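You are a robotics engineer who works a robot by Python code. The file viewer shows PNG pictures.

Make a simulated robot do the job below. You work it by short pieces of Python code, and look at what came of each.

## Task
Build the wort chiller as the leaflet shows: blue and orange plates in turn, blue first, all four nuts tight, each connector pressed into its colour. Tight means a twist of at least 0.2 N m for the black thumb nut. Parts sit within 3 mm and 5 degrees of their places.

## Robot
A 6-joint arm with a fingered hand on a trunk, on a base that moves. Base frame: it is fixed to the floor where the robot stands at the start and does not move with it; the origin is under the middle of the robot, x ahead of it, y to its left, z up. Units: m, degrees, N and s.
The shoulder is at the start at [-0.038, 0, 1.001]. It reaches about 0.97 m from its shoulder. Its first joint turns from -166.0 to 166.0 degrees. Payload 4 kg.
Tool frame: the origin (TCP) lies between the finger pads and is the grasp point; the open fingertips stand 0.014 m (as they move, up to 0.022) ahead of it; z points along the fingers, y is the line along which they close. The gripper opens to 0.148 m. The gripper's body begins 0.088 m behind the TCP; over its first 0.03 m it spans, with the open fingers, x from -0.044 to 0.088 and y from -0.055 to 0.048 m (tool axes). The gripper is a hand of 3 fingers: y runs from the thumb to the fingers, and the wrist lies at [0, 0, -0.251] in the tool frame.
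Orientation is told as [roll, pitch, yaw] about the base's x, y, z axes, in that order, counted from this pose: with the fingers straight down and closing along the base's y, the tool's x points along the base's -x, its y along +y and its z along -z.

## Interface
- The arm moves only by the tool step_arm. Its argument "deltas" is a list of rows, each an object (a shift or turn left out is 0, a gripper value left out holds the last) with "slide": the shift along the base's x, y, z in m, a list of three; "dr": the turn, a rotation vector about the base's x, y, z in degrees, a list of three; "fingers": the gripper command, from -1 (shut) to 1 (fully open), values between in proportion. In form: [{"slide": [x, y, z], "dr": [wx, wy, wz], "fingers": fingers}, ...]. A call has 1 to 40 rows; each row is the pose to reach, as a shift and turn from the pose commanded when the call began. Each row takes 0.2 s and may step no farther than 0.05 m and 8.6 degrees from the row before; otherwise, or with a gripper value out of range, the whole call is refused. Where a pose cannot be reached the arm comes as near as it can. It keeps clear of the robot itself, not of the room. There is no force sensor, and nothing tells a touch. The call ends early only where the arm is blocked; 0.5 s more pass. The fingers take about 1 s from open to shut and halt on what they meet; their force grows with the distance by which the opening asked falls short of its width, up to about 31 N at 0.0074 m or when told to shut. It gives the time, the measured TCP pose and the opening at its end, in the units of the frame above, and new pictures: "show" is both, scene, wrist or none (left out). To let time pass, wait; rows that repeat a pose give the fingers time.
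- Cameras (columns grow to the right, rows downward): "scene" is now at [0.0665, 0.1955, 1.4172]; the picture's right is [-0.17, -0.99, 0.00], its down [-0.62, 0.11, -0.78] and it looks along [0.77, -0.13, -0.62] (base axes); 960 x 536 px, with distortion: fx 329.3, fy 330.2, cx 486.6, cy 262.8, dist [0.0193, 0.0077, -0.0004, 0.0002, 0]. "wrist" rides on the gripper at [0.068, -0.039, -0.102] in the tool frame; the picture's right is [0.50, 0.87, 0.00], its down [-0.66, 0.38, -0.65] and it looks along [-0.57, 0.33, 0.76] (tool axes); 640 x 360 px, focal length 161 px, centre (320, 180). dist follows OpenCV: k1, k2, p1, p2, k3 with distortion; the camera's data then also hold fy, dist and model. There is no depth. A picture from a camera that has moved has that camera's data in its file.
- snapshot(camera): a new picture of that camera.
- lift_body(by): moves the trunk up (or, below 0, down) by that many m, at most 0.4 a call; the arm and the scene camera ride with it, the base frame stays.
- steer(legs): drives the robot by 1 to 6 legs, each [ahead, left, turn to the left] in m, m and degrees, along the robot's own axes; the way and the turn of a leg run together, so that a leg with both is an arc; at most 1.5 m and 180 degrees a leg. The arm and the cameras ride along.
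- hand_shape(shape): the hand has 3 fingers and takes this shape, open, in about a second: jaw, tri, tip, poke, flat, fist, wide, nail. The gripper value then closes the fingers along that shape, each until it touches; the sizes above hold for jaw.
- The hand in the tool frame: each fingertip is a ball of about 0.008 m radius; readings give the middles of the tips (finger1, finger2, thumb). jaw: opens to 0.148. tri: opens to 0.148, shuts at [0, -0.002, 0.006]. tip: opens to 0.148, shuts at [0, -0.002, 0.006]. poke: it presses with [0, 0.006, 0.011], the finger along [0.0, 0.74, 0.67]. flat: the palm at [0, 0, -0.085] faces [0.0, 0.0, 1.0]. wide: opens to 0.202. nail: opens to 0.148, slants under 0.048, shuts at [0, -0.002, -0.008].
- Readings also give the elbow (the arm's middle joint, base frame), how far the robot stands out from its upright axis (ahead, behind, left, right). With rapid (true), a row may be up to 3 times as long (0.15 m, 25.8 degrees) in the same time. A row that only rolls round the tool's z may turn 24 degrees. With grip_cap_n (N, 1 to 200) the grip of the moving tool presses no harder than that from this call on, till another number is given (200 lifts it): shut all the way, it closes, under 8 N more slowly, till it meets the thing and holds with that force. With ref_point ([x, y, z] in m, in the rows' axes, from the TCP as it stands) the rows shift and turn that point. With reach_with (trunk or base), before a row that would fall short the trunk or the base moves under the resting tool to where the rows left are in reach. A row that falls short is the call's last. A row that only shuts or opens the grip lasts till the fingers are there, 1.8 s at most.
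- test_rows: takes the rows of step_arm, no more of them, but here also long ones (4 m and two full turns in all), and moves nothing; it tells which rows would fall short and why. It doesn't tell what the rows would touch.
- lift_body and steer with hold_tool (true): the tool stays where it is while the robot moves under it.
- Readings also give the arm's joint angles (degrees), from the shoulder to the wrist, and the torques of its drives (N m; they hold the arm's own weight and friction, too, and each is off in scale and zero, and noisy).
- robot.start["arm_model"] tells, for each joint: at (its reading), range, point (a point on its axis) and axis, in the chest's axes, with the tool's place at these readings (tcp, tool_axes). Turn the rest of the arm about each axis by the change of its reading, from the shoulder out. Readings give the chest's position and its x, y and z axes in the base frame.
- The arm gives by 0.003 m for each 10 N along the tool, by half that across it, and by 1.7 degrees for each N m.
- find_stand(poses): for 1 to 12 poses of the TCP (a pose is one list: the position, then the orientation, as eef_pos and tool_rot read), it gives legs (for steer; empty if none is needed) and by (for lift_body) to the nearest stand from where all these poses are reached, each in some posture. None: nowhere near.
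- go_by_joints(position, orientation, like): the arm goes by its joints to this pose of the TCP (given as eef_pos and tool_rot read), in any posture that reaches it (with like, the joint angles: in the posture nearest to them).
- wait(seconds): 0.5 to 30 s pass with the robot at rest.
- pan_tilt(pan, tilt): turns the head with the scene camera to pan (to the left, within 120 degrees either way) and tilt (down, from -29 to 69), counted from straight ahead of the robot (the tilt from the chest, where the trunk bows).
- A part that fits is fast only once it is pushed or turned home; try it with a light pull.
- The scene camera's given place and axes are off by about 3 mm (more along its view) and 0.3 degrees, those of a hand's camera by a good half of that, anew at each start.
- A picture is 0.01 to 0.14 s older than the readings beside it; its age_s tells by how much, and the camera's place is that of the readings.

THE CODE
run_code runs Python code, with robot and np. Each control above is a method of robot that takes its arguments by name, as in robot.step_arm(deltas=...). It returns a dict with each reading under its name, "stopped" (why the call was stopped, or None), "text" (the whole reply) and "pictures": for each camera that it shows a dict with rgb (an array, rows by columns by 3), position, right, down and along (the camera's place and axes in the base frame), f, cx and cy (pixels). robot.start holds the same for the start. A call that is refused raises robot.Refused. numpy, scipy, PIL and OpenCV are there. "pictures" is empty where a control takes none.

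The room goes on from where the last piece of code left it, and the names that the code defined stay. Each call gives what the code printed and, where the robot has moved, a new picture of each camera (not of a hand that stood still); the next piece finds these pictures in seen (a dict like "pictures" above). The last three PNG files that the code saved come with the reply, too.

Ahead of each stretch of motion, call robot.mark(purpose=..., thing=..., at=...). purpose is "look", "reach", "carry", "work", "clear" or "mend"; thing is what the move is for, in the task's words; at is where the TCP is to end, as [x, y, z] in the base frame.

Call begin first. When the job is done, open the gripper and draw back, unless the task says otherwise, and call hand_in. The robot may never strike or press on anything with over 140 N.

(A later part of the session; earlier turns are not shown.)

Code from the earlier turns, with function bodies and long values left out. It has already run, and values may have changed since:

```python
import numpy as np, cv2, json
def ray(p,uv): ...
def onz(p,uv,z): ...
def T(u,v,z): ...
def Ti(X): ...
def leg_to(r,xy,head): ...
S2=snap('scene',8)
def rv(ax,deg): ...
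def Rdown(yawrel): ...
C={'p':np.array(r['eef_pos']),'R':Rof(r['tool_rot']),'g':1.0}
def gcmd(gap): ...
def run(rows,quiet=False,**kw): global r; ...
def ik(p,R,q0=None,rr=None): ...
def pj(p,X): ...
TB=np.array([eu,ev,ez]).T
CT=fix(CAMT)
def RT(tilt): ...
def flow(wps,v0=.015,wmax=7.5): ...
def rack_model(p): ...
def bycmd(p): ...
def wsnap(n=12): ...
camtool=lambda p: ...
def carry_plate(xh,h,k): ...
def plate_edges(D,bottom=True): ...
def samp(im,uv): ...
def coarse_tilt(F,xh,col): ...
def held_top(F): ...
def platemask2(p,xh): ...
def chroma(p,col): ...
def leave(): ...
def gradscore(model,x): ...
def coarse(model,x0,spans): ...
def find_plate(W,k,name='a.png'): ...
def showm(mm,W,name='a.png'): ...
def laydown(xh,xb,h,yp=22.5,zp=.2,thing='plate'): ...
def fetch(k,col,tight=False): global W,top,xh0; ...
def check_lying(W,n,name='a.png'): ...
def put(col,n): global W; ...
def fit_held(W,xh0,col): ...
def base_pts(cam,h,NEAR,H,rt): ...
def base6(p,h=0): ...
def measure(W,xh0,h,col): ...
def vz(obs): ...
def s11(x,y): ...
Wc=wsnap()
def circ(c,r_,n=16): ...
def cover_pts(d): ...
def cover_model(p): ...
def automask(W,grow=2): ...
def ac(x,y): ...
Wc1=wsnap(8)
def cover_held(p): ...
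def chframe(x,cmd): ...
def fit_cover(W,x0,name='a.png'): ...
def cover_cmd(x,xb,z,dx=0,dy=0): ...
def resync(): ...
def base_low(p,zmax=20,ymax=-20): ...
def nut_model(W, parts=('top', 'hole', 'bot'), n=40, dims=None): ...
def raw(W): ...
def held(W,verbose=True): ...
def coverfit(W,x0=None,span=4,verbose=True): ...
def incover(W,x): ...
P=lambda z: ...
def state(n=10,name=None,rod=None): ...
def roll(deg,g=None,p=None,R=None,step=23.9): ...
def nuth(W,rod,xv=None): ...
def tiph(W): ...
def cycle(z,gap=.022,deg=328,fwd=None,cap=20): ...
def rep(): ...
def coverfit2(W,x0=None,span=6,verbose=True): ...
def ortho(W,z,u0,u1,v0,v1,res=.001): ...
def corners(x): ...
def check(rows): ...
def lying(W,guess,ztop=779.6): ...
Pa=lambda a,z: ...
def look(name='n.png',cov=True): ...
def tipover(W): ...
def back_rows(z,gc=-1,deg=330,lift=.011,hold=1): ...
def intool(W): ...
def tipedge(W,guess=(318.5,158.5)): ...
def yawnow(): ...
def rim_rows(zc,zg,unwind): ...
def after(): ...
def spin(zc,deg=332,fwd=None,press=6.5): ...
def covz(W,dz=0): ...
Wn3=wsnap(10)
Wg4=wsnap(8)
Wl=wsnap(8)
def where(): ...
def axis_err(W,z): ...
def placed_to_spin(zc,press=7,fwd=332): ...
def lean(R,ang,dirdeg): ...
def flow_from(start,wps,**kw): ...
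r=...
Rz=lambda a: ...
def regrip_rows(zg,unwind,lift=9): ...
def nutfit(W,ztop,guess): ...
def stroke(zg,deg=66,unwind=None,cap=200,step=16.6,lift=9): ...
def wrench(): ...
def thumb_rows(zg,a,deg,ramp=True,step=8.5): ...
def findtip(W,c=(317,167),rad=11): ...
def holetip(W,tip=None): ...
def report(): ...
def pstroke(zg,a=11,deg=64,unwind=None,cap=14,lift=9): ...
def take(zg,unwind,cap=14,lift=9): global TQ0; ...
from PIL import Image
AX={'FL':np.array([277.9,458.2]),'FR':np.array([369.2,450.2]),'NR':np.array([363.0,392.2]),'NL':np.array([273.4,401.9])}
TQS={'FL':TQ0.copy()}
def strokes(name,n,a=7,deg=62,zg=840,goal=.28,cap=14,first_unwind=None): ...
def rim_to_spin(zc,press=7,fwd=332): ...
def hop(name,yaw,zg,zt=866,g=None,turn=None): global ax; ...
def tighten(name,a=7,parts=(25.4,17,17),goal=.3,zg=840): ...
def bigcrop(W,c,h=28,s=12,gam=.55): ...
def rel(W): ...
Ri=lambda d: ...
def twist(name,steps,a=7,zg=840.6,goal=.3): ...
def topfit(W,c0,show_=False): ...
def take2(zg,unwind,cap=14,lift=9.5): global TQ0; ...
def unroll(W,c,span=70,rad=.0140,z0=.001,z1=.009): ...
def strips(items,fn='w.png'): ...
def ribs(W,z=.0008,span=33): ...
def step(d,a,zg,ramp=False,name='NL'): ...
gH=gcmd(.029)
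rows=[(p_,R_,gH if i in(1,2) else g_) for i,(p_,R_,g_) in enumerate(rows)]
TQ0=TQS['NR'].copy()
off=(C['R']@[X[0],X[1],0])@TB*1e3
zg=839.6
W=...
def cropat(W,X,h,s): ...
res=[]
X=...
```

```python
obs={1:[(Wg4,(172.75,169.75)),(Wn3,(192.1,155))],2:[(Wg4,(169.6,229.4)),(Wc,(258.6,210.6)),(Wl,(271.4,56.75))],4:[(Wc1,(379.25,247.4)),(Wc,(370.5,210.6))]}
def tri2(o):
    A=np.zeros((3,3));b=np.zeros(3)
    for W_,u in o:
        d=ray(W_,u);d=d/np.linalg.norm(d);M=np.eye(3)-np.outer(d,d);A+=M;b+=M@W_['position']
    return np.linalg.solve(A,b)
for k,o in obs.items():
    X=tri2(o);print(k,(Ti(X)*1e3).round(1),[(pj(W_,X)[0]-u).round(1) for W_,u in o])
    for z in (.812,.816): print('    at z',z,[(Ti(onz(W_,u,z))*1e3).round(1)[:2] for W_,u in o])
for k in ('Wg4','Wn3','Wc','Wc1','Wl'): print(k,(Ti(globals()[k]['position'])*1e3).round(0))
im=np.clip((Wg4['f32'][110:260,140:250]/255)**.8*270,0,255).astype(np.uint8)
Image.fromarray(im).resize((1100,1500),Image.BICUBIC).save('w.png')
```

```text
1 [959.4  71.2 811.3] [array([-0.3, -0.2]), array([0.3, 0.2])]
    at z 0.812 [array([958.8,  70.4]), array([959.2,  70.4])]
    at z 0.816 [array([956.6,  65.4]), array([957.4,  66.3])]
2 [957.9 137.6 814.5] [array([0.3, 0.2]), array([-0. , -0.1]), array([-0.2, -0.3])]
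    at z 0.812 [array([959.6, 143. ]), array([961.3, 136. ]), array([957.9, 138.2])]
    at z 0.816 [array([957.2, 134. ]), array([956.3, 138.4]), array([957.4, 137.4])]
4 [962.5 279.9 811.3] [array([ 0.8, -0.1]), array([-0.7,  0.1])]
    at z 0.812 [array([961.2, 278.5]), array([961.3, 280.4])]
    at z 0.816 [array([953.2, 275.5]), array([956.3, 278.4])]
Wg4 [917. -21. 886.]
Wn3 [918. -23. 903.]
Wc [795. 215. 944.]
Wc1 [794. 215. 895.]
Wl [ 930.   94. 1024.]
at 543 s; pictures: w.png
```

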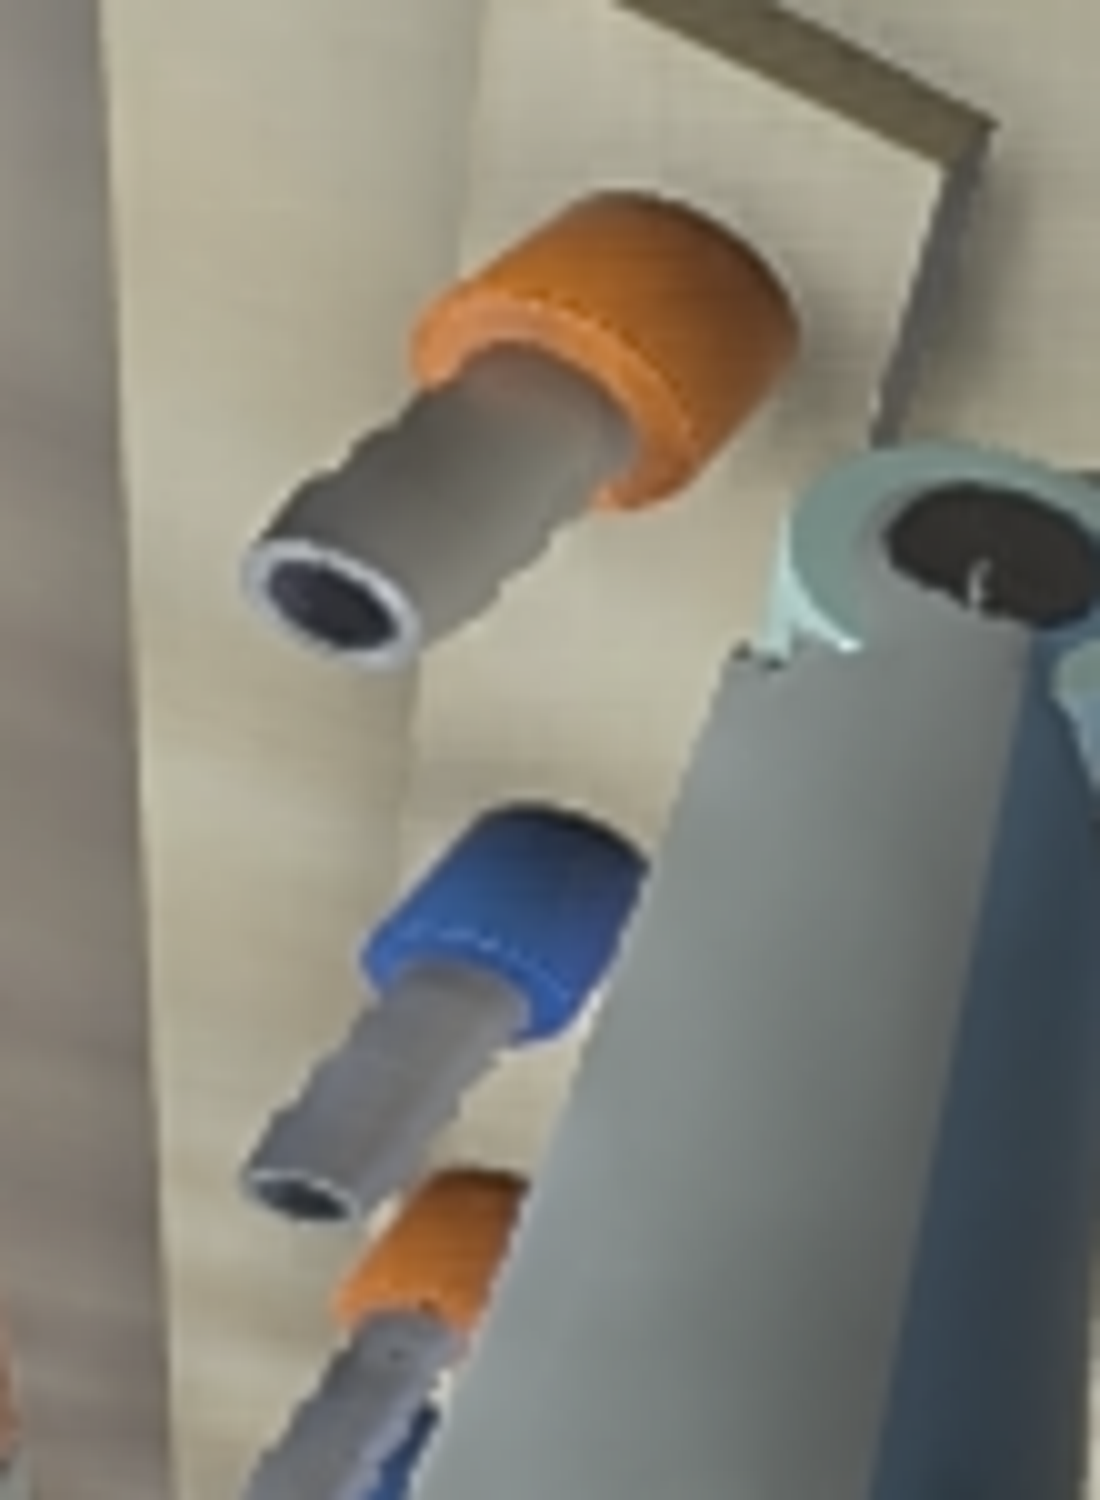

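```python
from scipy.optimize import least_squares
cv_=lambda L:np.array(L)/10+[140,110]-.5
pts={'top':cv_([(243,572),(290,538),(360,558),(418,635),(380,665),(300,640)]),'cb':cv_([(620,190),(700,210),(770,270),(798,330)]),'ct':cv_([(440,305),(500,295),(580,315),(650,365),(695,440),(414,350),(620,508)]),'bb':cv_([(470,360),(520,342),(590,380),(638,445)])}
def cres(x):
    u,v,rt,zc_,zb,rc,rb=x;out=[]
    for k,(z,rad) in dict(top=(813.,rt),cb=(zb,rc),ct=(zc_,rc-.3),bb=(zc_+.6,rb)).items():
        for p_ in pts[k]: X=Ti(onz(Wg4,p_,z*1e-3))*1e3;out.append(np.hypot(X[0]-u,X[1]-v)-rad)
    return out
o=least_squares(cres,[958,69,5,795,780,9,5]);print(o.x.round(1),np.round(o.fun,1))
# leaflet, best stored view
best=[]
for k,v_ in list(globals().items()):
    if isinstance(v_,dict) and 'rgb' in v_ and 'position' in v_:
        X=T(.25,.12,.9);d=X-np.array(v_['position'])
        if d@np.array(v_['along'])>.03:
            u=pj(v_,X)[0]
            if 30<u[0]<v_['rgb'].shape[1]-30 and 30<u[1]<v_['rgb'].shape[0]-30: best.append((round(v_['f']/np.linalg.norm(d)*1e-3,2),k,u.round()))
best.sort(key=lambda x:-x[0]);print(best[:8])
Image.fromarray(np.hstack([cropat(globals()[k],T(.25,.12,.9),150,3) for _,k,_ in best[:2]])).save('w.png')
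```

```text
[958.2  69.1   4.4 791.6 776.7   8.5   4.9] [-0.1  0.   0.1 -0.2  0.1  0.   0.   0.2 -0.1 -0.1 -0.  -0.2  0.1  0.1  0.3 -0.  -0.2  0.1  0.2 -0.5  0.3]
[(np.float64(0.49), 'Wh', array([535., 279.])), (np.float64(0.49), 'W1', array([552., 298.])), (np.float64(0.49), 'W2_', array([556., 302.])), (np.float64(0.48), 'S2', array([411., 307.])), (np.float64(0.46), 'W3_', array([432., 319.])), (np.float64(0.46), 'W4_', array([432., 322.])), (np.float64(0.46), 'W5_', array([433., 322.])), (np.float64(0.46), 'W8_', array([504., 314.]))]
at 543 s; pictures: w.png
```

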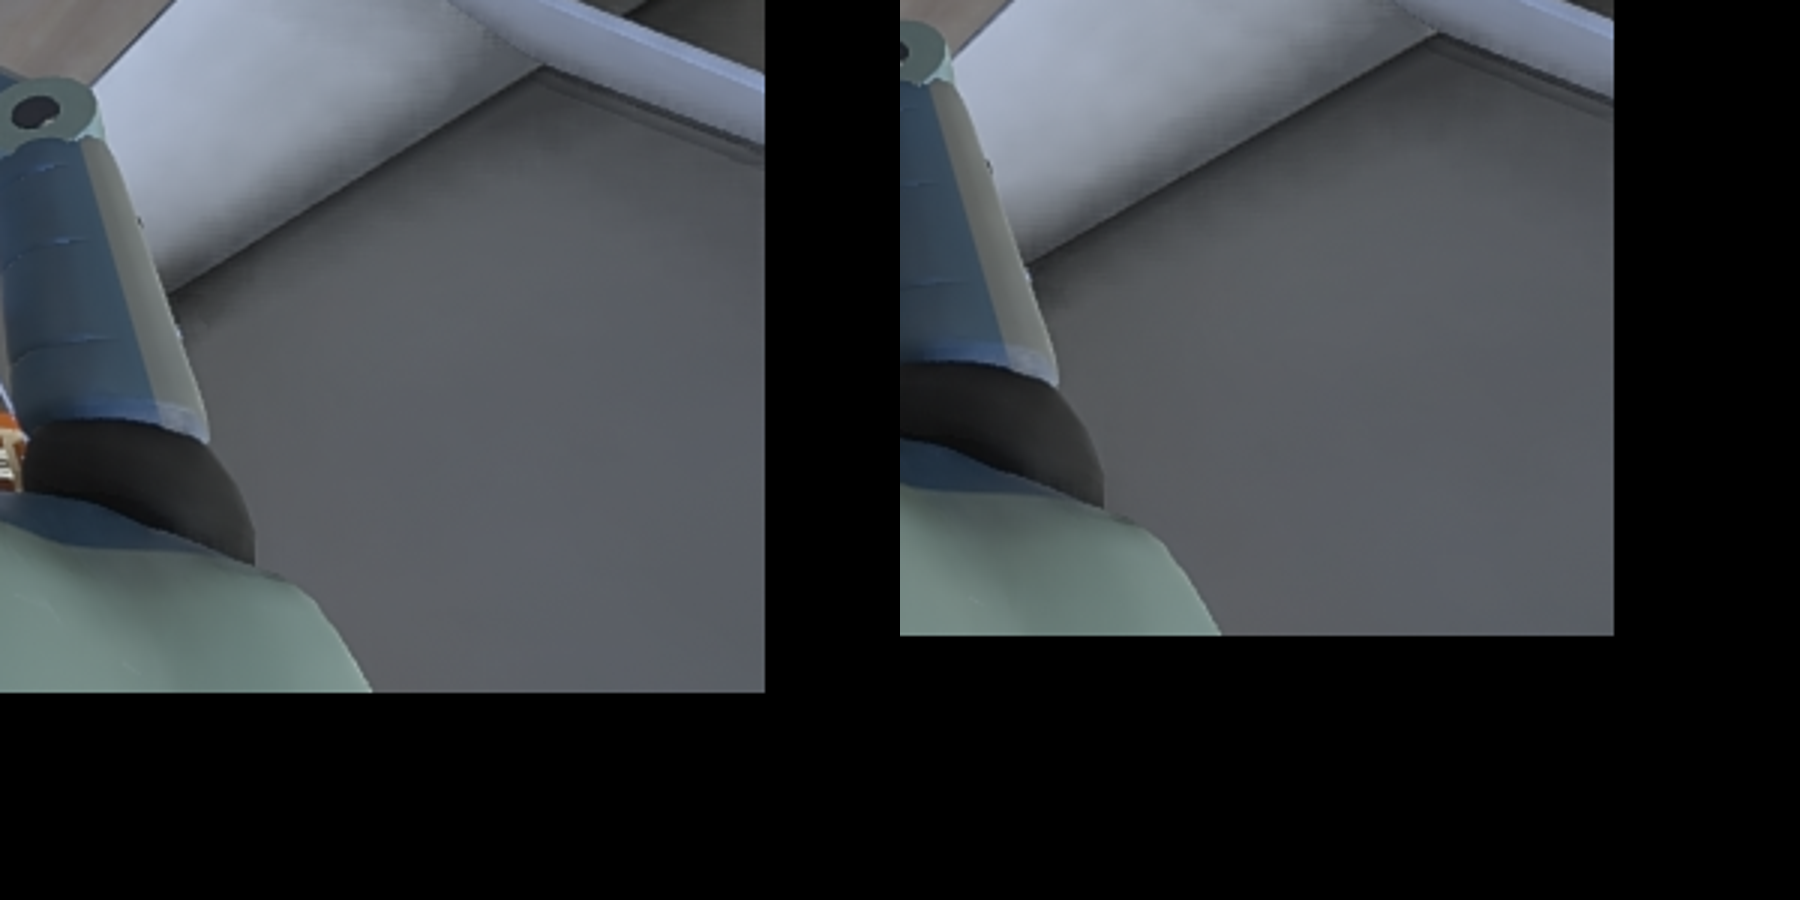

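```python
Image.fromarray(cropat(S2,T(.25,.12,.9),135,7)).save('w.png')
```

```text
at 543 s; pictures: w.png
```

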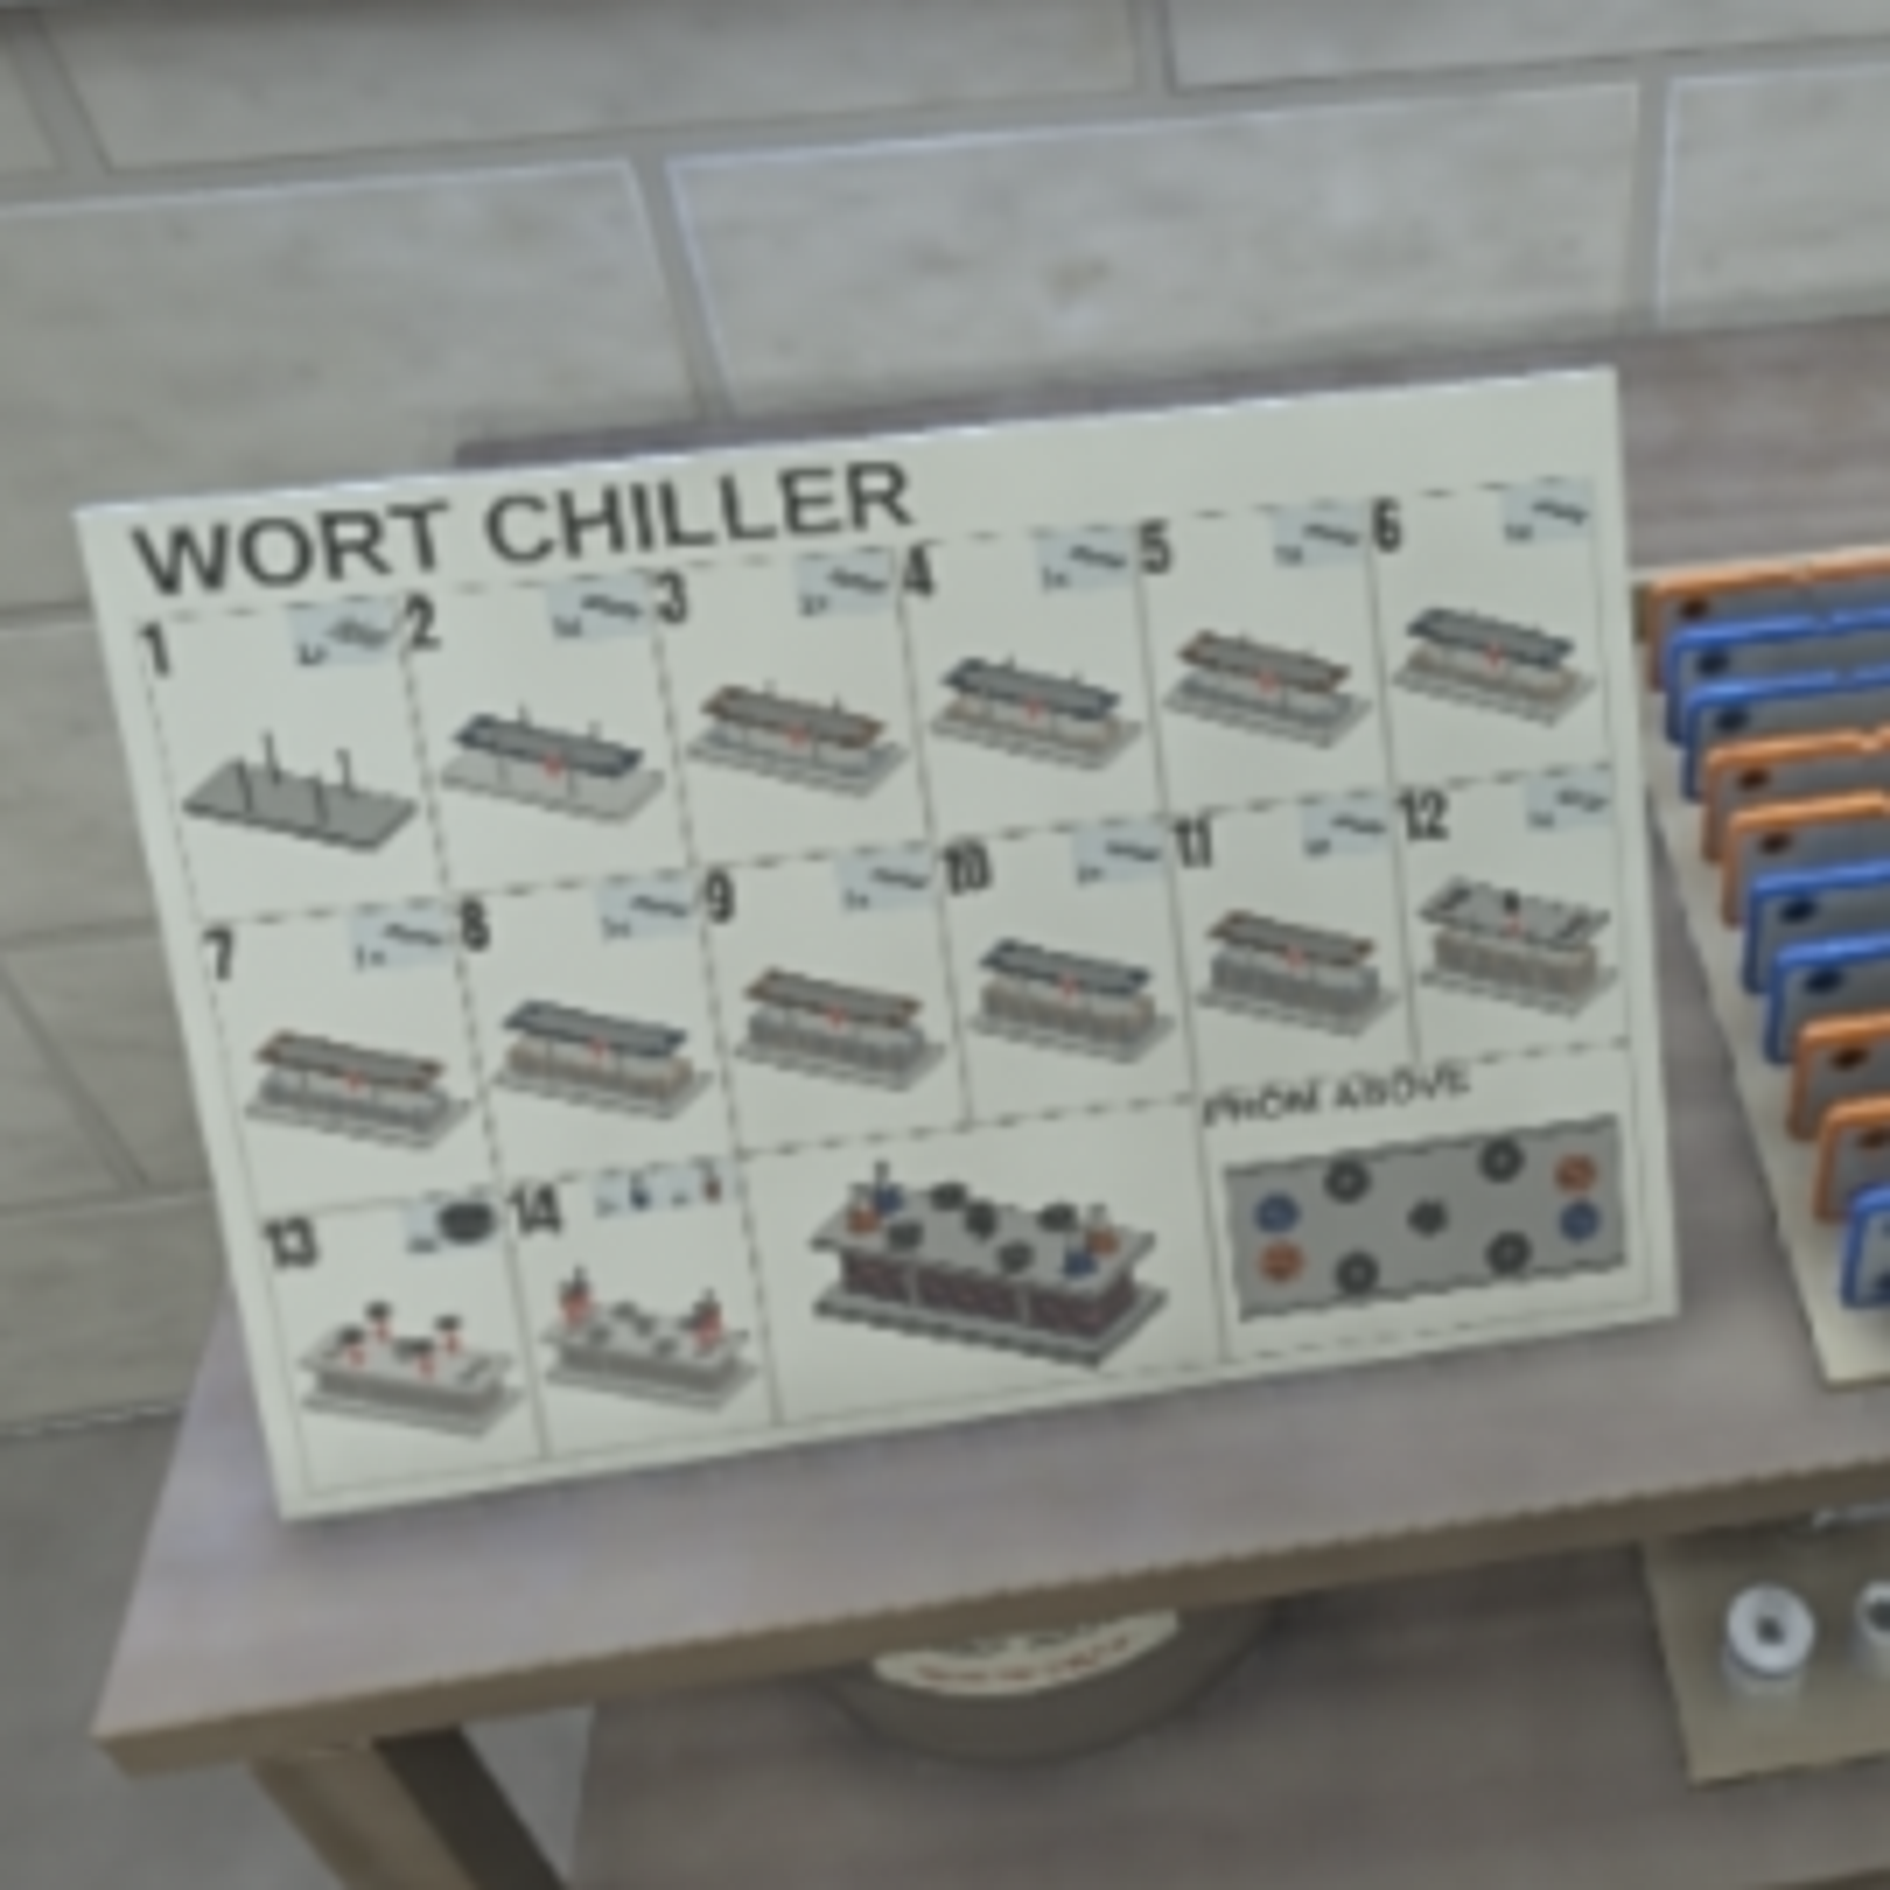

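```python
def at_stand(u,v,h):
    """the readings as they would be at another stand"""
    x,y,hd=r['robot x, y, heading'];d=46.6+h-hd;Rr=rv([0,0,1],d);b=T(u,v,0)
    q=dict(r);q['chest position']=list(Rr@(np.array(r['chest position'])-[x,y,0])+b);q['chest axes']=[list(Rr@np.array(a)) for a in r['chest axes']];q['robot x, y, heading']=[b[0],b[1],46.6+h];return q
CON={1:(958.5,69),2:(958,138),3:(958.5,208),4:(959,279)}
PORT={'Ln':(231.6,421.6),'Lf':(234.8,451.8),'Rn':(408.6,403),'Rf':(411.8,433.2)}
for (u,v,h) in [(.331,-.2625,101),(.34,-.2625,101),(.48,-.2625,101)]:
    rr=at_stand(u,v,h);print('stand',u,v,h)
    for nm,a,z in [('c1',CON[1],811),('c2',CON[2],811),('c3',CON[3],811),('c4',CON[4],811)]+[(k,a,z) for k,a in PORT.items() for z in (850,885)]:
        out=[]
        for tl in (0,3.5):
            R_=lean(Rdown(204),tl,68) if tl else Rdown(204)
            o=ik(Pa(a,z),R_,np.array([130,70,0,45,8,65,40.]),rr);out.append((np.round(o[0][[0,1,3,6]]).tolist(),np.round(o[1:],4).tolist()) if isinstance(o,tuple) else np.round(o))
        print('  ',nm,z,*out)
```

```text
stand 0.331 -0.2625 101
   c1 811 ([162.0, 76.0, 52.0, 3.0], [0.0]) ([161.0, 79.0, 46.0, 5.0], [0.0])
   c2 811 ([157.0, 87.0, 29.0, 9.0], [0.0]) ([156.0, 95.0, 12.0, 10.0], [3.6766])
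   c3 811 ([152.0, 95.0, 12.0, 14.0], [24.0424]) ([152.0, 95.0, 12.0, 14.0], [33.428])
   c4 811 ([148.0, 94.0, 12.0, 18.0], [56.8182]) ([148.0, 94.0, 12.0, 18.0], [66.4808])
   Ln 850 ([90.0, 68.0, 45.0, 73.0], [0.0]) ([91.0, 72.0, 37.0, 73.0], [0.0])
   Ln 885 ([91.0, 65.0, 44.0, 73.0], [0.0]) ([91.0, 69.0, 36.0, 73.0], [0.0])
   Lf 850 ([91.0, 81.0, 18.0, 75.0], [0.0]) ([91.0, 84.0, 12.0, 74.0], [8.5945])
   Lf 885 ([91.0, 81.0, 12.0, 75.0], [0.3591]) ([92.0, 81.0, 12.0, 75.0], [9.5208])
   Rn 850 ([105.0, 63.0, 59.0, 57.0], [0.0]) ([105.0, 66.0, 53.0, 57.0], [0.0])
   Rn 885 ([105.0, 61.0, 58.0, 57.0], [0.0]) ([106.0, 64.0, 52.0, 57.0], [0.0])
   Rf 850 ([105.0, 70.0, 45.0, 58.0], [0.0]) ([105.0, 75.0, 35.0, 58.0], [0.0])
   Rf 885 ([105.0, 68.0, 44.0, 58.0], [0.0]) ([106.0, 73.0, 34.0, 59.0], [0.0])
stand 0.34 -0.2625 101
   c1 811 ([161.0, 75.0, 55.0, 4.0], [0.0]) ([161.0, 77.0, 50.0, 6.0], [0.0])
   c2 811 ([156.0, 84.0, 35.0, 9.0], [0.0]) ([156.0, 91.0, 21.0, 11.0], [0.0])
   c3 811 ([152.0, 95.0, 12.0, 14.0], [19.0501]) ([151.0, 95.0, 12.0, 15.0], [28.4805])
   c4 811 ([148.0, 94.0, 12.0, 18.0], [52.079]) ([147.0, 94.0, 12.0, 19.0], [61.7884])
   Ln 850 ([89.0, 68.0, 44.0, 74.0], [0.0]) ([90.0, 72.0, 36.0, 73.0], [0.0])
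   Ln 885 ([90.0, 65.0, 43.0, 74.0], [0.0]) ([91.0, 70.0, 35.0, 74.0], [0.0])
   Lf 850 ([90.0, 83.0, 12.0, 76.0], [0.5815]) ([91.0, 84.0, 12.0, 75.0], [9.6887])
   Lf 885 ([91.0, 81.0, 12.0, 76.0], [1.5217]) ([91.0, 81.0, 12.0, 75.0], [10.6145])
   Rn 850 ([104.0, 63.0, 59.0, 58.0], [0.0]) ([104.0, 66.0, 53.0, 57.0], [0.0])
   Rn 885 ([105.0, 60.0, 59.0, 58.0], [0.0]) ([105.0, 64.0, 52.0, 58.0], [0.0])
   Rf 850 ([104.0, 70.0, 45.0, 59.0], [0.0]) ([105.0, 75.0, 36.0, 59.0], [0.0])
   Rf 885 ([105.0, 67.0, 44.0, 59.0], [0.0]) ([105.0, 72.0, 35.0, 59.0], [0.0])
stand 0.48 -0.2625 101
   c1 811 ([154.0, 57.0, 92.0, 8.0], [0.0]) ([153.0, 59.0, 89.0, 11.0], [0.0])
   c2 811 ([149.0, 62.0, 81.0, 13.0], [0.0]) ([148.0, 64.0, 77.0, 16.0], [0.0])
   c3 811 ([144.0, 69.0, 65.0, 19.0], [0.0]) ([144.0, 71.0, 60.0, 20.0], [0.0])
   c4 811 ([140.0, 80.0, 41.0, 24.0], [0.0]) ([140.0, 85.0, 30.0, 25.0], [0.0])
   Ln 850 ([79.0, 82.0, 12.0, 87.0], [9.1285]) ([80.0, 82.0, 12.0, 86.0], [16.9095])
   Ln 885 ([79.0, 79.0, 12.0, 87.0], [10.0576]) ([80.0, 79.0, 12.0, 86.0], [17.8272])
   Lf 850 ([80.0, 82.0, 12.0, 86.0], [28.0954]) ([81.0, 82.0, 12.0, 85.0], [36.0083])
   Lf 885 ([80.0, 79.0, 12.0, 86.0], [28.9843]) ([81.0, 79.0, 12.0, 85.0], [36.896])
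   Rn 850 ([92.0, 63.0, 56.0, 70.0], [0.0]) ([93.0, 66.0, 50.0, 69.0], [0.0])
   Rn 885 ([93.0, 60.0, 56.0, 70.0], [0.0]) ([93.0, 63.0, 50.0, 69.0], [0.0])
   Rf 850 ([93.0, 70.0, 41.0, 71.0], [0.0]) ([93.0, 75.0, 32.0, 71.0], [0.0])
   Rf 885 ([93.0, 67.0, 41.0, 71.0], [0.0]) ([94.0, 73.0, 30.0, 71.0], [0.0])
at 543 s; pictures: none, as the robot has not moved
```

```python
robot.mark(purpose='clear',thing='black thumb nut (near right)',at=[float(x) for x in T(.372,.385,.905)])
R0_=C['R'];pc=P(840);rows=[(pc,R0_,-1),(pc,R0_,gH)]
gC=gcmd(.026)
wps=[(P(852),Rdown(yawnow()-3),gH,.014),(P(880),Rdown(yawnow()-18),gC,.02,.015),(T(.372,.385,.905),Rdown(yawnow()-34),gC,.012)]
rows+=flow_from((pc,R0_,gH),wps,v0=.01,wmax=8.3);check(rows);run(rows)
Wtop=wsnap(12)
leg=leg_to(r,T(.331,-.2635,0),46.6+99.5);print(leg)
robot.mark(purpose='reach',thing='orange connector',at=[float(x) for x in Pa(CON[1],811)])
r=robot.steer(legs=[leg]);resync();where();print(r['text'][:200])
Image.fromarray(Wtop['rgb']).resize((1600,900),Image.BICUBIC).save('w.png')
```

```text
rows 7 clear 0.163 |J7| 64.0 |J1| 128.0 ik 0.0 elbow min 67.0 end [128.  57.   0.  69.   8.  60. -31.]
t 545.5 uvz [0.3736 0.3852 0.9026] err mm [ 1.6  0.2 -2.4] deg [ 0.3 -0.1 -0.1] gap 0.026 
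  J [128.2, 56.5, 0.0, 69.7, 8.4, 59.5, -30.6] tq [2.03, -16.25, -0.32, -6.65, -0.09, 0.0, -0.13] 
  tips [[0.0176, 0.0105, 0.0044], [-0.018, 0.01, 0.0063], [0.0004, -0.0205, 0.0056]]
[-0.031178225479921932, 0.014283521108074945, -24.099999999999994]
robot uv [ 0.3308 -0.2623] h 99.7 tcp [0.6623 0.2966 0.9032] J [128.3, 56.7, 0.0, 69.5, 8.5, 59.7, -30.9] stopped None t 547.4
time: 547.4
eef_pos: [1.1095, -0.328, 0.9032]
tool_rot: [0.1, 0.2, -45.8]
finger_gap: 0.0264
shape: jaw
fingertips: [[0.0176, 0.0105, 0.0044], [-0.018, 0.01, 0.0063], [0.0004, -0.0205, 0.0056]]
joint
at 547 s; pictures: scene, wrist, w.png
```

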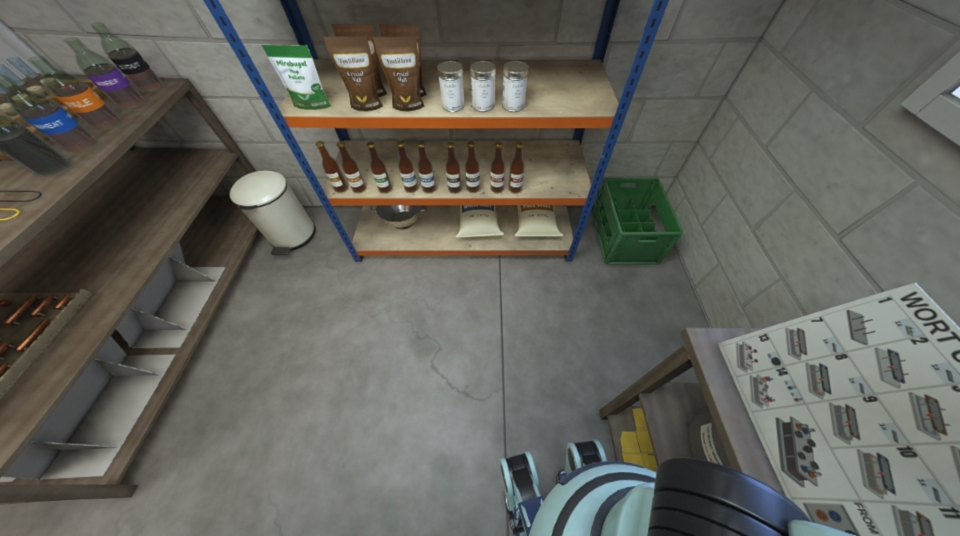

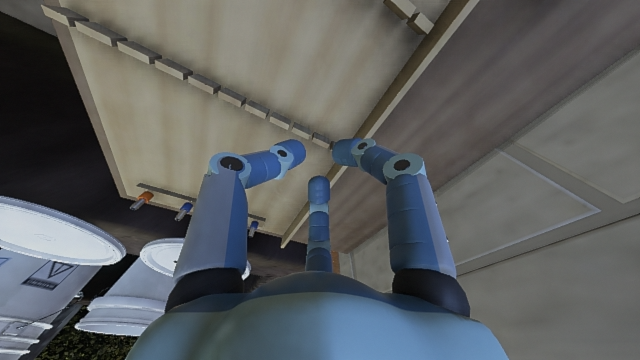

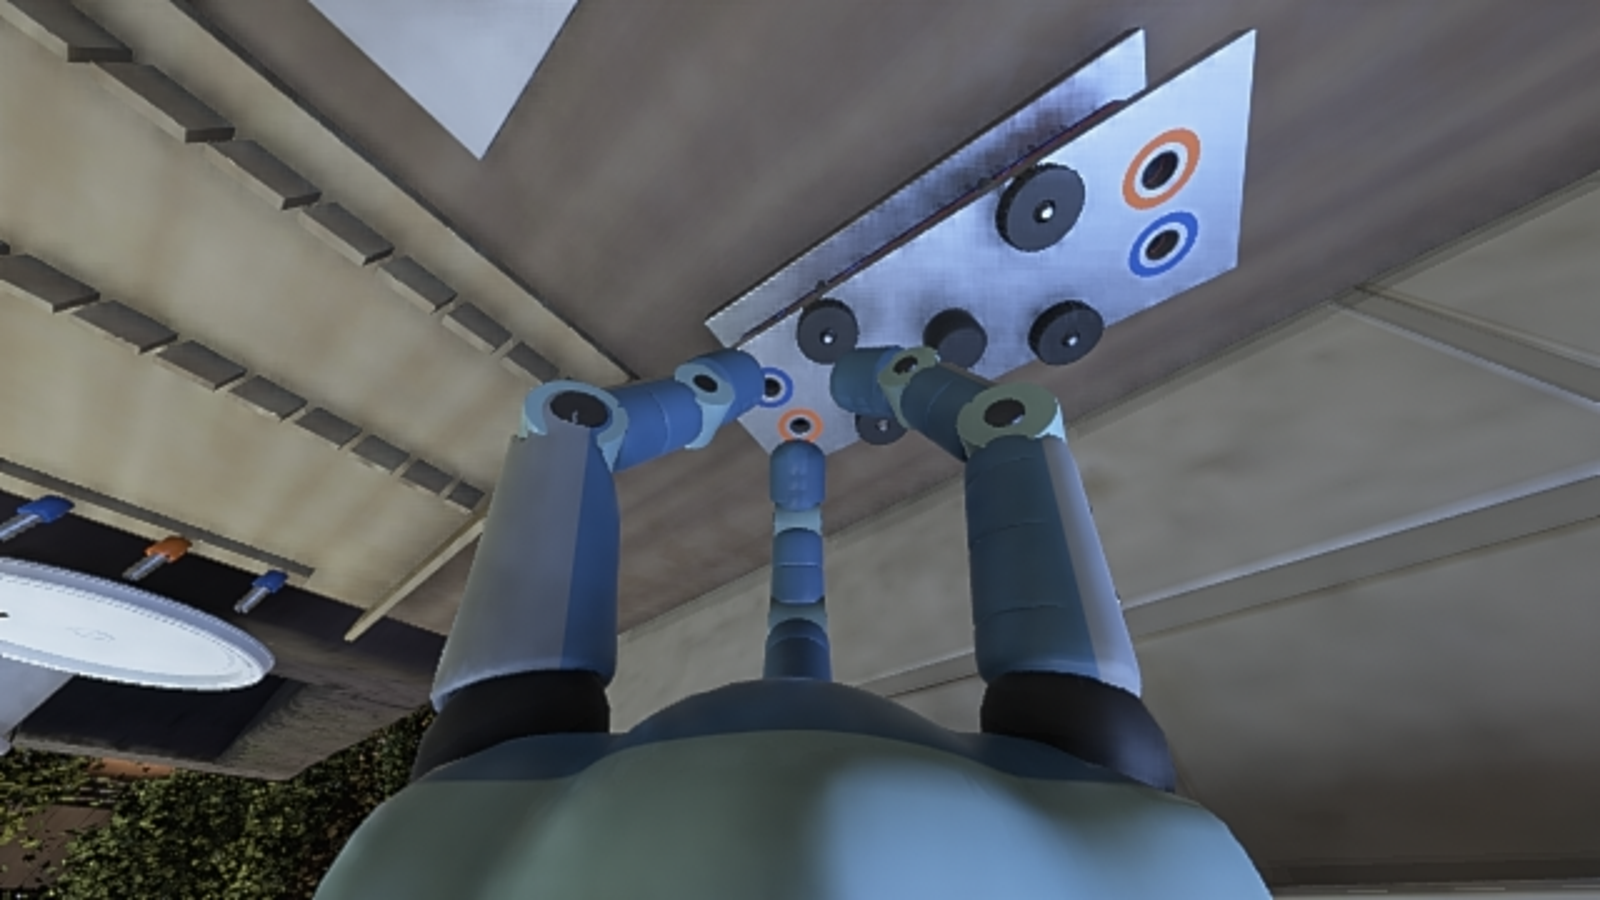

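```python
gK=gcmd(.021);RK=Rdown(204);a1=np.array(CON[1])+[-1.5,0]
rows=flow([(Pa(a1+[-45,35],885),Rdown(211),gK,.04,.06),(Pa(a1,860),RK,gK,.02,.015),(Pa(a1,836),RK,gK,.008)],v0=.02,wmax=8.3);check(rows);run(rows)
Wk1=wsnap(16);print(camtool(Wk1))
Image.fromarray(Wk1['rgb'][80:230,220:420]).resize((1600,1200),Image.BICUBIC).save('w.png')
```

```text
rows 15 clear 0.233 |J7| 29.0 |J1| 160.0 ik 0.0 elbow min 53.0 end [160.  73.   0.  53.   3.  62.   3.]
t 550.9 uvz [0.9576 0.0686 0.8349] err mm [ 0.6 -0.4 -1.1] deg [-0.3 -0.1  0.3] gap 0.0219 
  J [160.4, 73.5, 0.0, 53.1, 3.1, 62.1, 3.4] tq [0.65, -18.12, -0.27, -6.39, -0.03, -0.12, -0.12] 
  tips [[0.0173, 0.0097, 0.0066], [-0.0166, 0.009, 0.0057], [0.0001, -0.0188, 0.0055]]
[-0.   0.2  0.2]
at 551 s; pictures: scene, wrist, w.png
```

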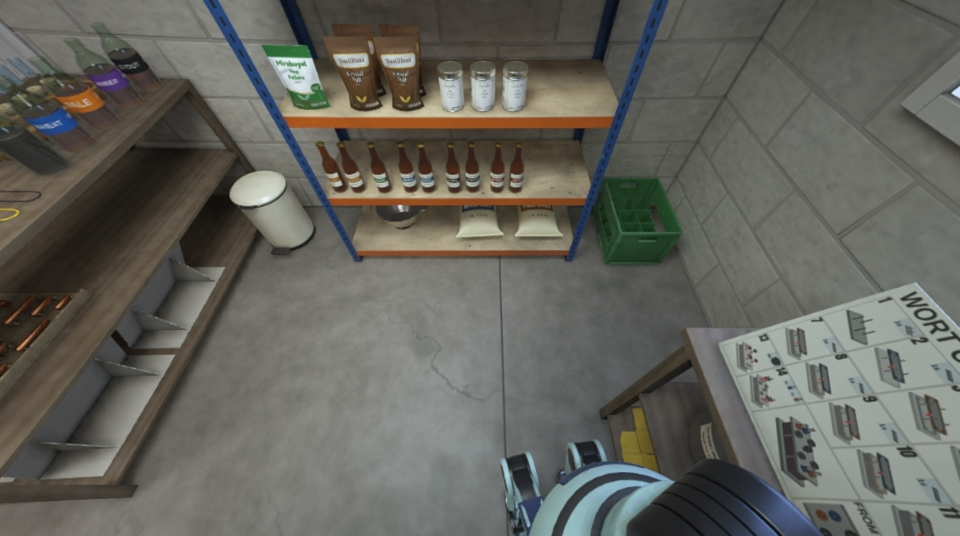

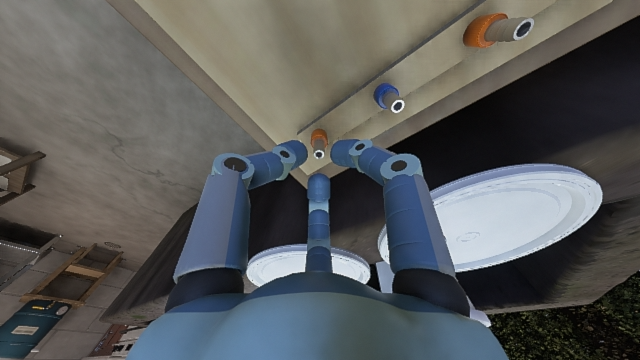

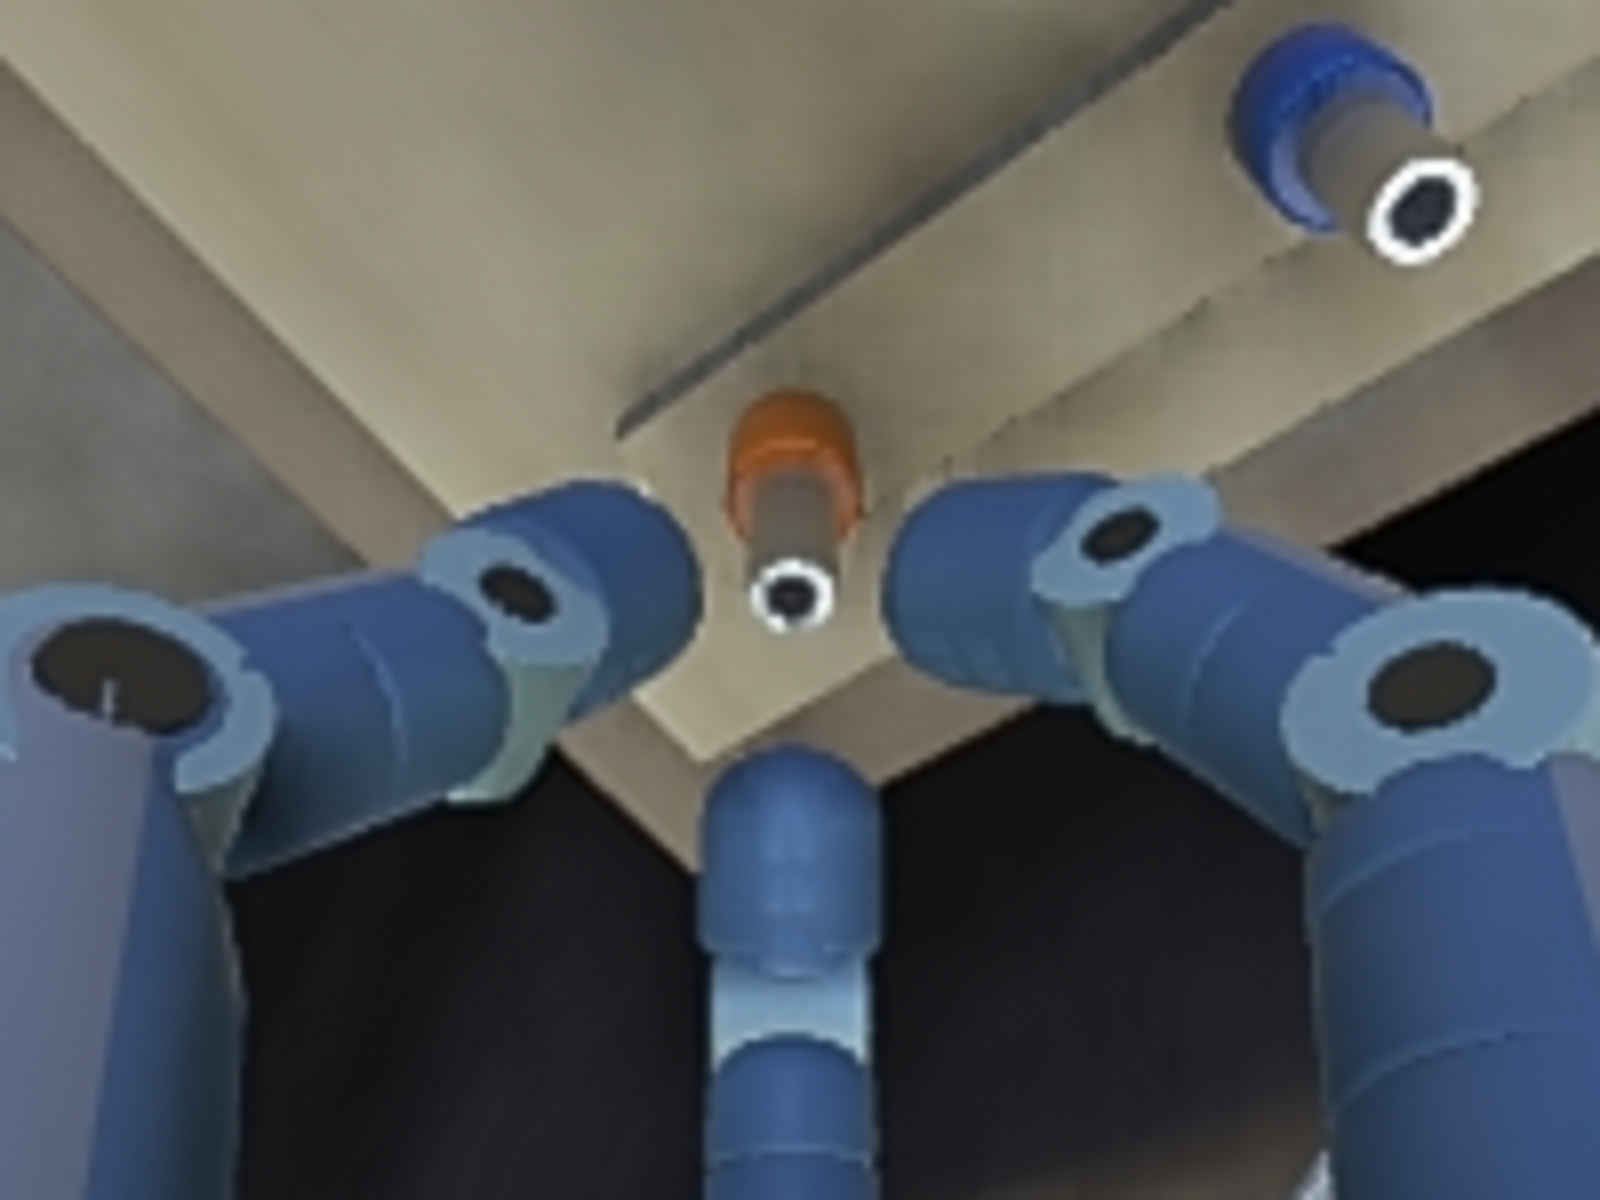

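```python
def barb(W,c,R=3.2):
    """middle of the dark bore on top of a barb"""
    g_=W['f32'].mean(2);c=np.array(c,float);an=np.arange(24)*np.pi/12;rs=np.arange(.5,R+3.6,.1)
    for it in range(4):
        X=(c[0]+rs[:,None]*np.cos(an)).astype(np.float32);Y=(c[1]+rs[:,None]*np.sin(an)).astype(np.float32)
        pr=cv2.remap(g_.astype(np.float32),X,Y,cv2.INTER_CUBIC);i=np.diff(pr,axis=0).argmax(0);re=rs[i]
        A=np.c_[np.cos(an),np.sin(an),np.cos(2*an),np.sin(2*an),np.ones(24)];x=np.linalg.lstsq(A,re,rcond=None)[0];c=c+x[:2]
    return c
B=[barb(Wk1,c,R) for c,R in [((318.6,154),2.5),((397.25,105.9),4),((522.5,29.5),7)]];print(np.round(B,2))
for z in (811,813,815): print(z,[(Ti(onz(Wk1,b,z*1e-3))*1e3).round(1)[:2].tolist() for b in B])
# collar's lower edge, nearest the camera
for z in (775,777): print(z,(Ti(onz(Wk1,(318.8,128.0),z*1e-3))*1e3).round(1))
print('hand',Ti(C['p'])*1e3,'camera',Ti(Wk1['position'])*1e3)
Wprev=bycmd(dict(seen['wrist'])) if False else None
```

```text
[[318.37 154.16]
 [397.35 105.88]
 [523.17  28.86]]
811 [[956.3, 67.7], [957.2, 139.9], [958.1, 212.2]]
813 [[955.3, 68.5], [956.2, 139.5], [957.1, 210.7]]
815 [[954.3, 69.2], [955.2, 139.1], [956.1, 209.2]]
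775 [948.8  73.4 775. ]
777 [948.1  74.  777. ]
hand [957.  69. 836.] camera [893.7036 115.035  937.7   ]
at 551 s; pictures: none, as the robot has not moved
```

```python
a1=np.array([954.2,68.0]);ZG=811.8
rows=[(Pa(a1,828),RK,gK),(Pa(a1,818),RK,gK),(Pa(a1,ZG),RK,gK),(Pa(a1,ZG),RK,-1),(Pa(a1,ZG),RK,-1)]
TQ0=np.array(r['joint torques'])
run(rows,grip_cap_n=8);rep();print(wrench().round(1))
Wk2=wsnap(16);print(camtool(Wk2))
Image.fromarray(Wk2['rgb'][110:215,250:390]).resize((1400,1050),Image.BICUBIC).save('w.png')
```

```text
t 553.3 uvz [0.9553 0.0685 0.8102] err mm [ 1.1  0.5 -1.6] deg [-0.3 -0.1  0.3] gap 0.0047 
  J [160.1, 75.1, 0.0, 54.2, 3.2, 59.4, 3.4] tq [0.66, -18.44, -0.29, -6.58, 0.01, -0.05, -0.1] 
  tips [[0.0096, 0.0049, 0.0059], [-0.0082, 0.0046, 0.0065], [0.0, -0.0095, 0.0049]]
t 553.3 J7 3.4 tq [0.66, -18.44, -0.29, -6.58, 0.01, -0.05, -0.1] gap 0.0047 r [10.8  9.4  9.5] ang [-3.  1.  0.] z [5.9 6.5 4.9]
[ 0.3  0.  -0.7]
[-0.7  0.3 -0.7]
at 553 s; pictures: scene, wrist, w.png
```

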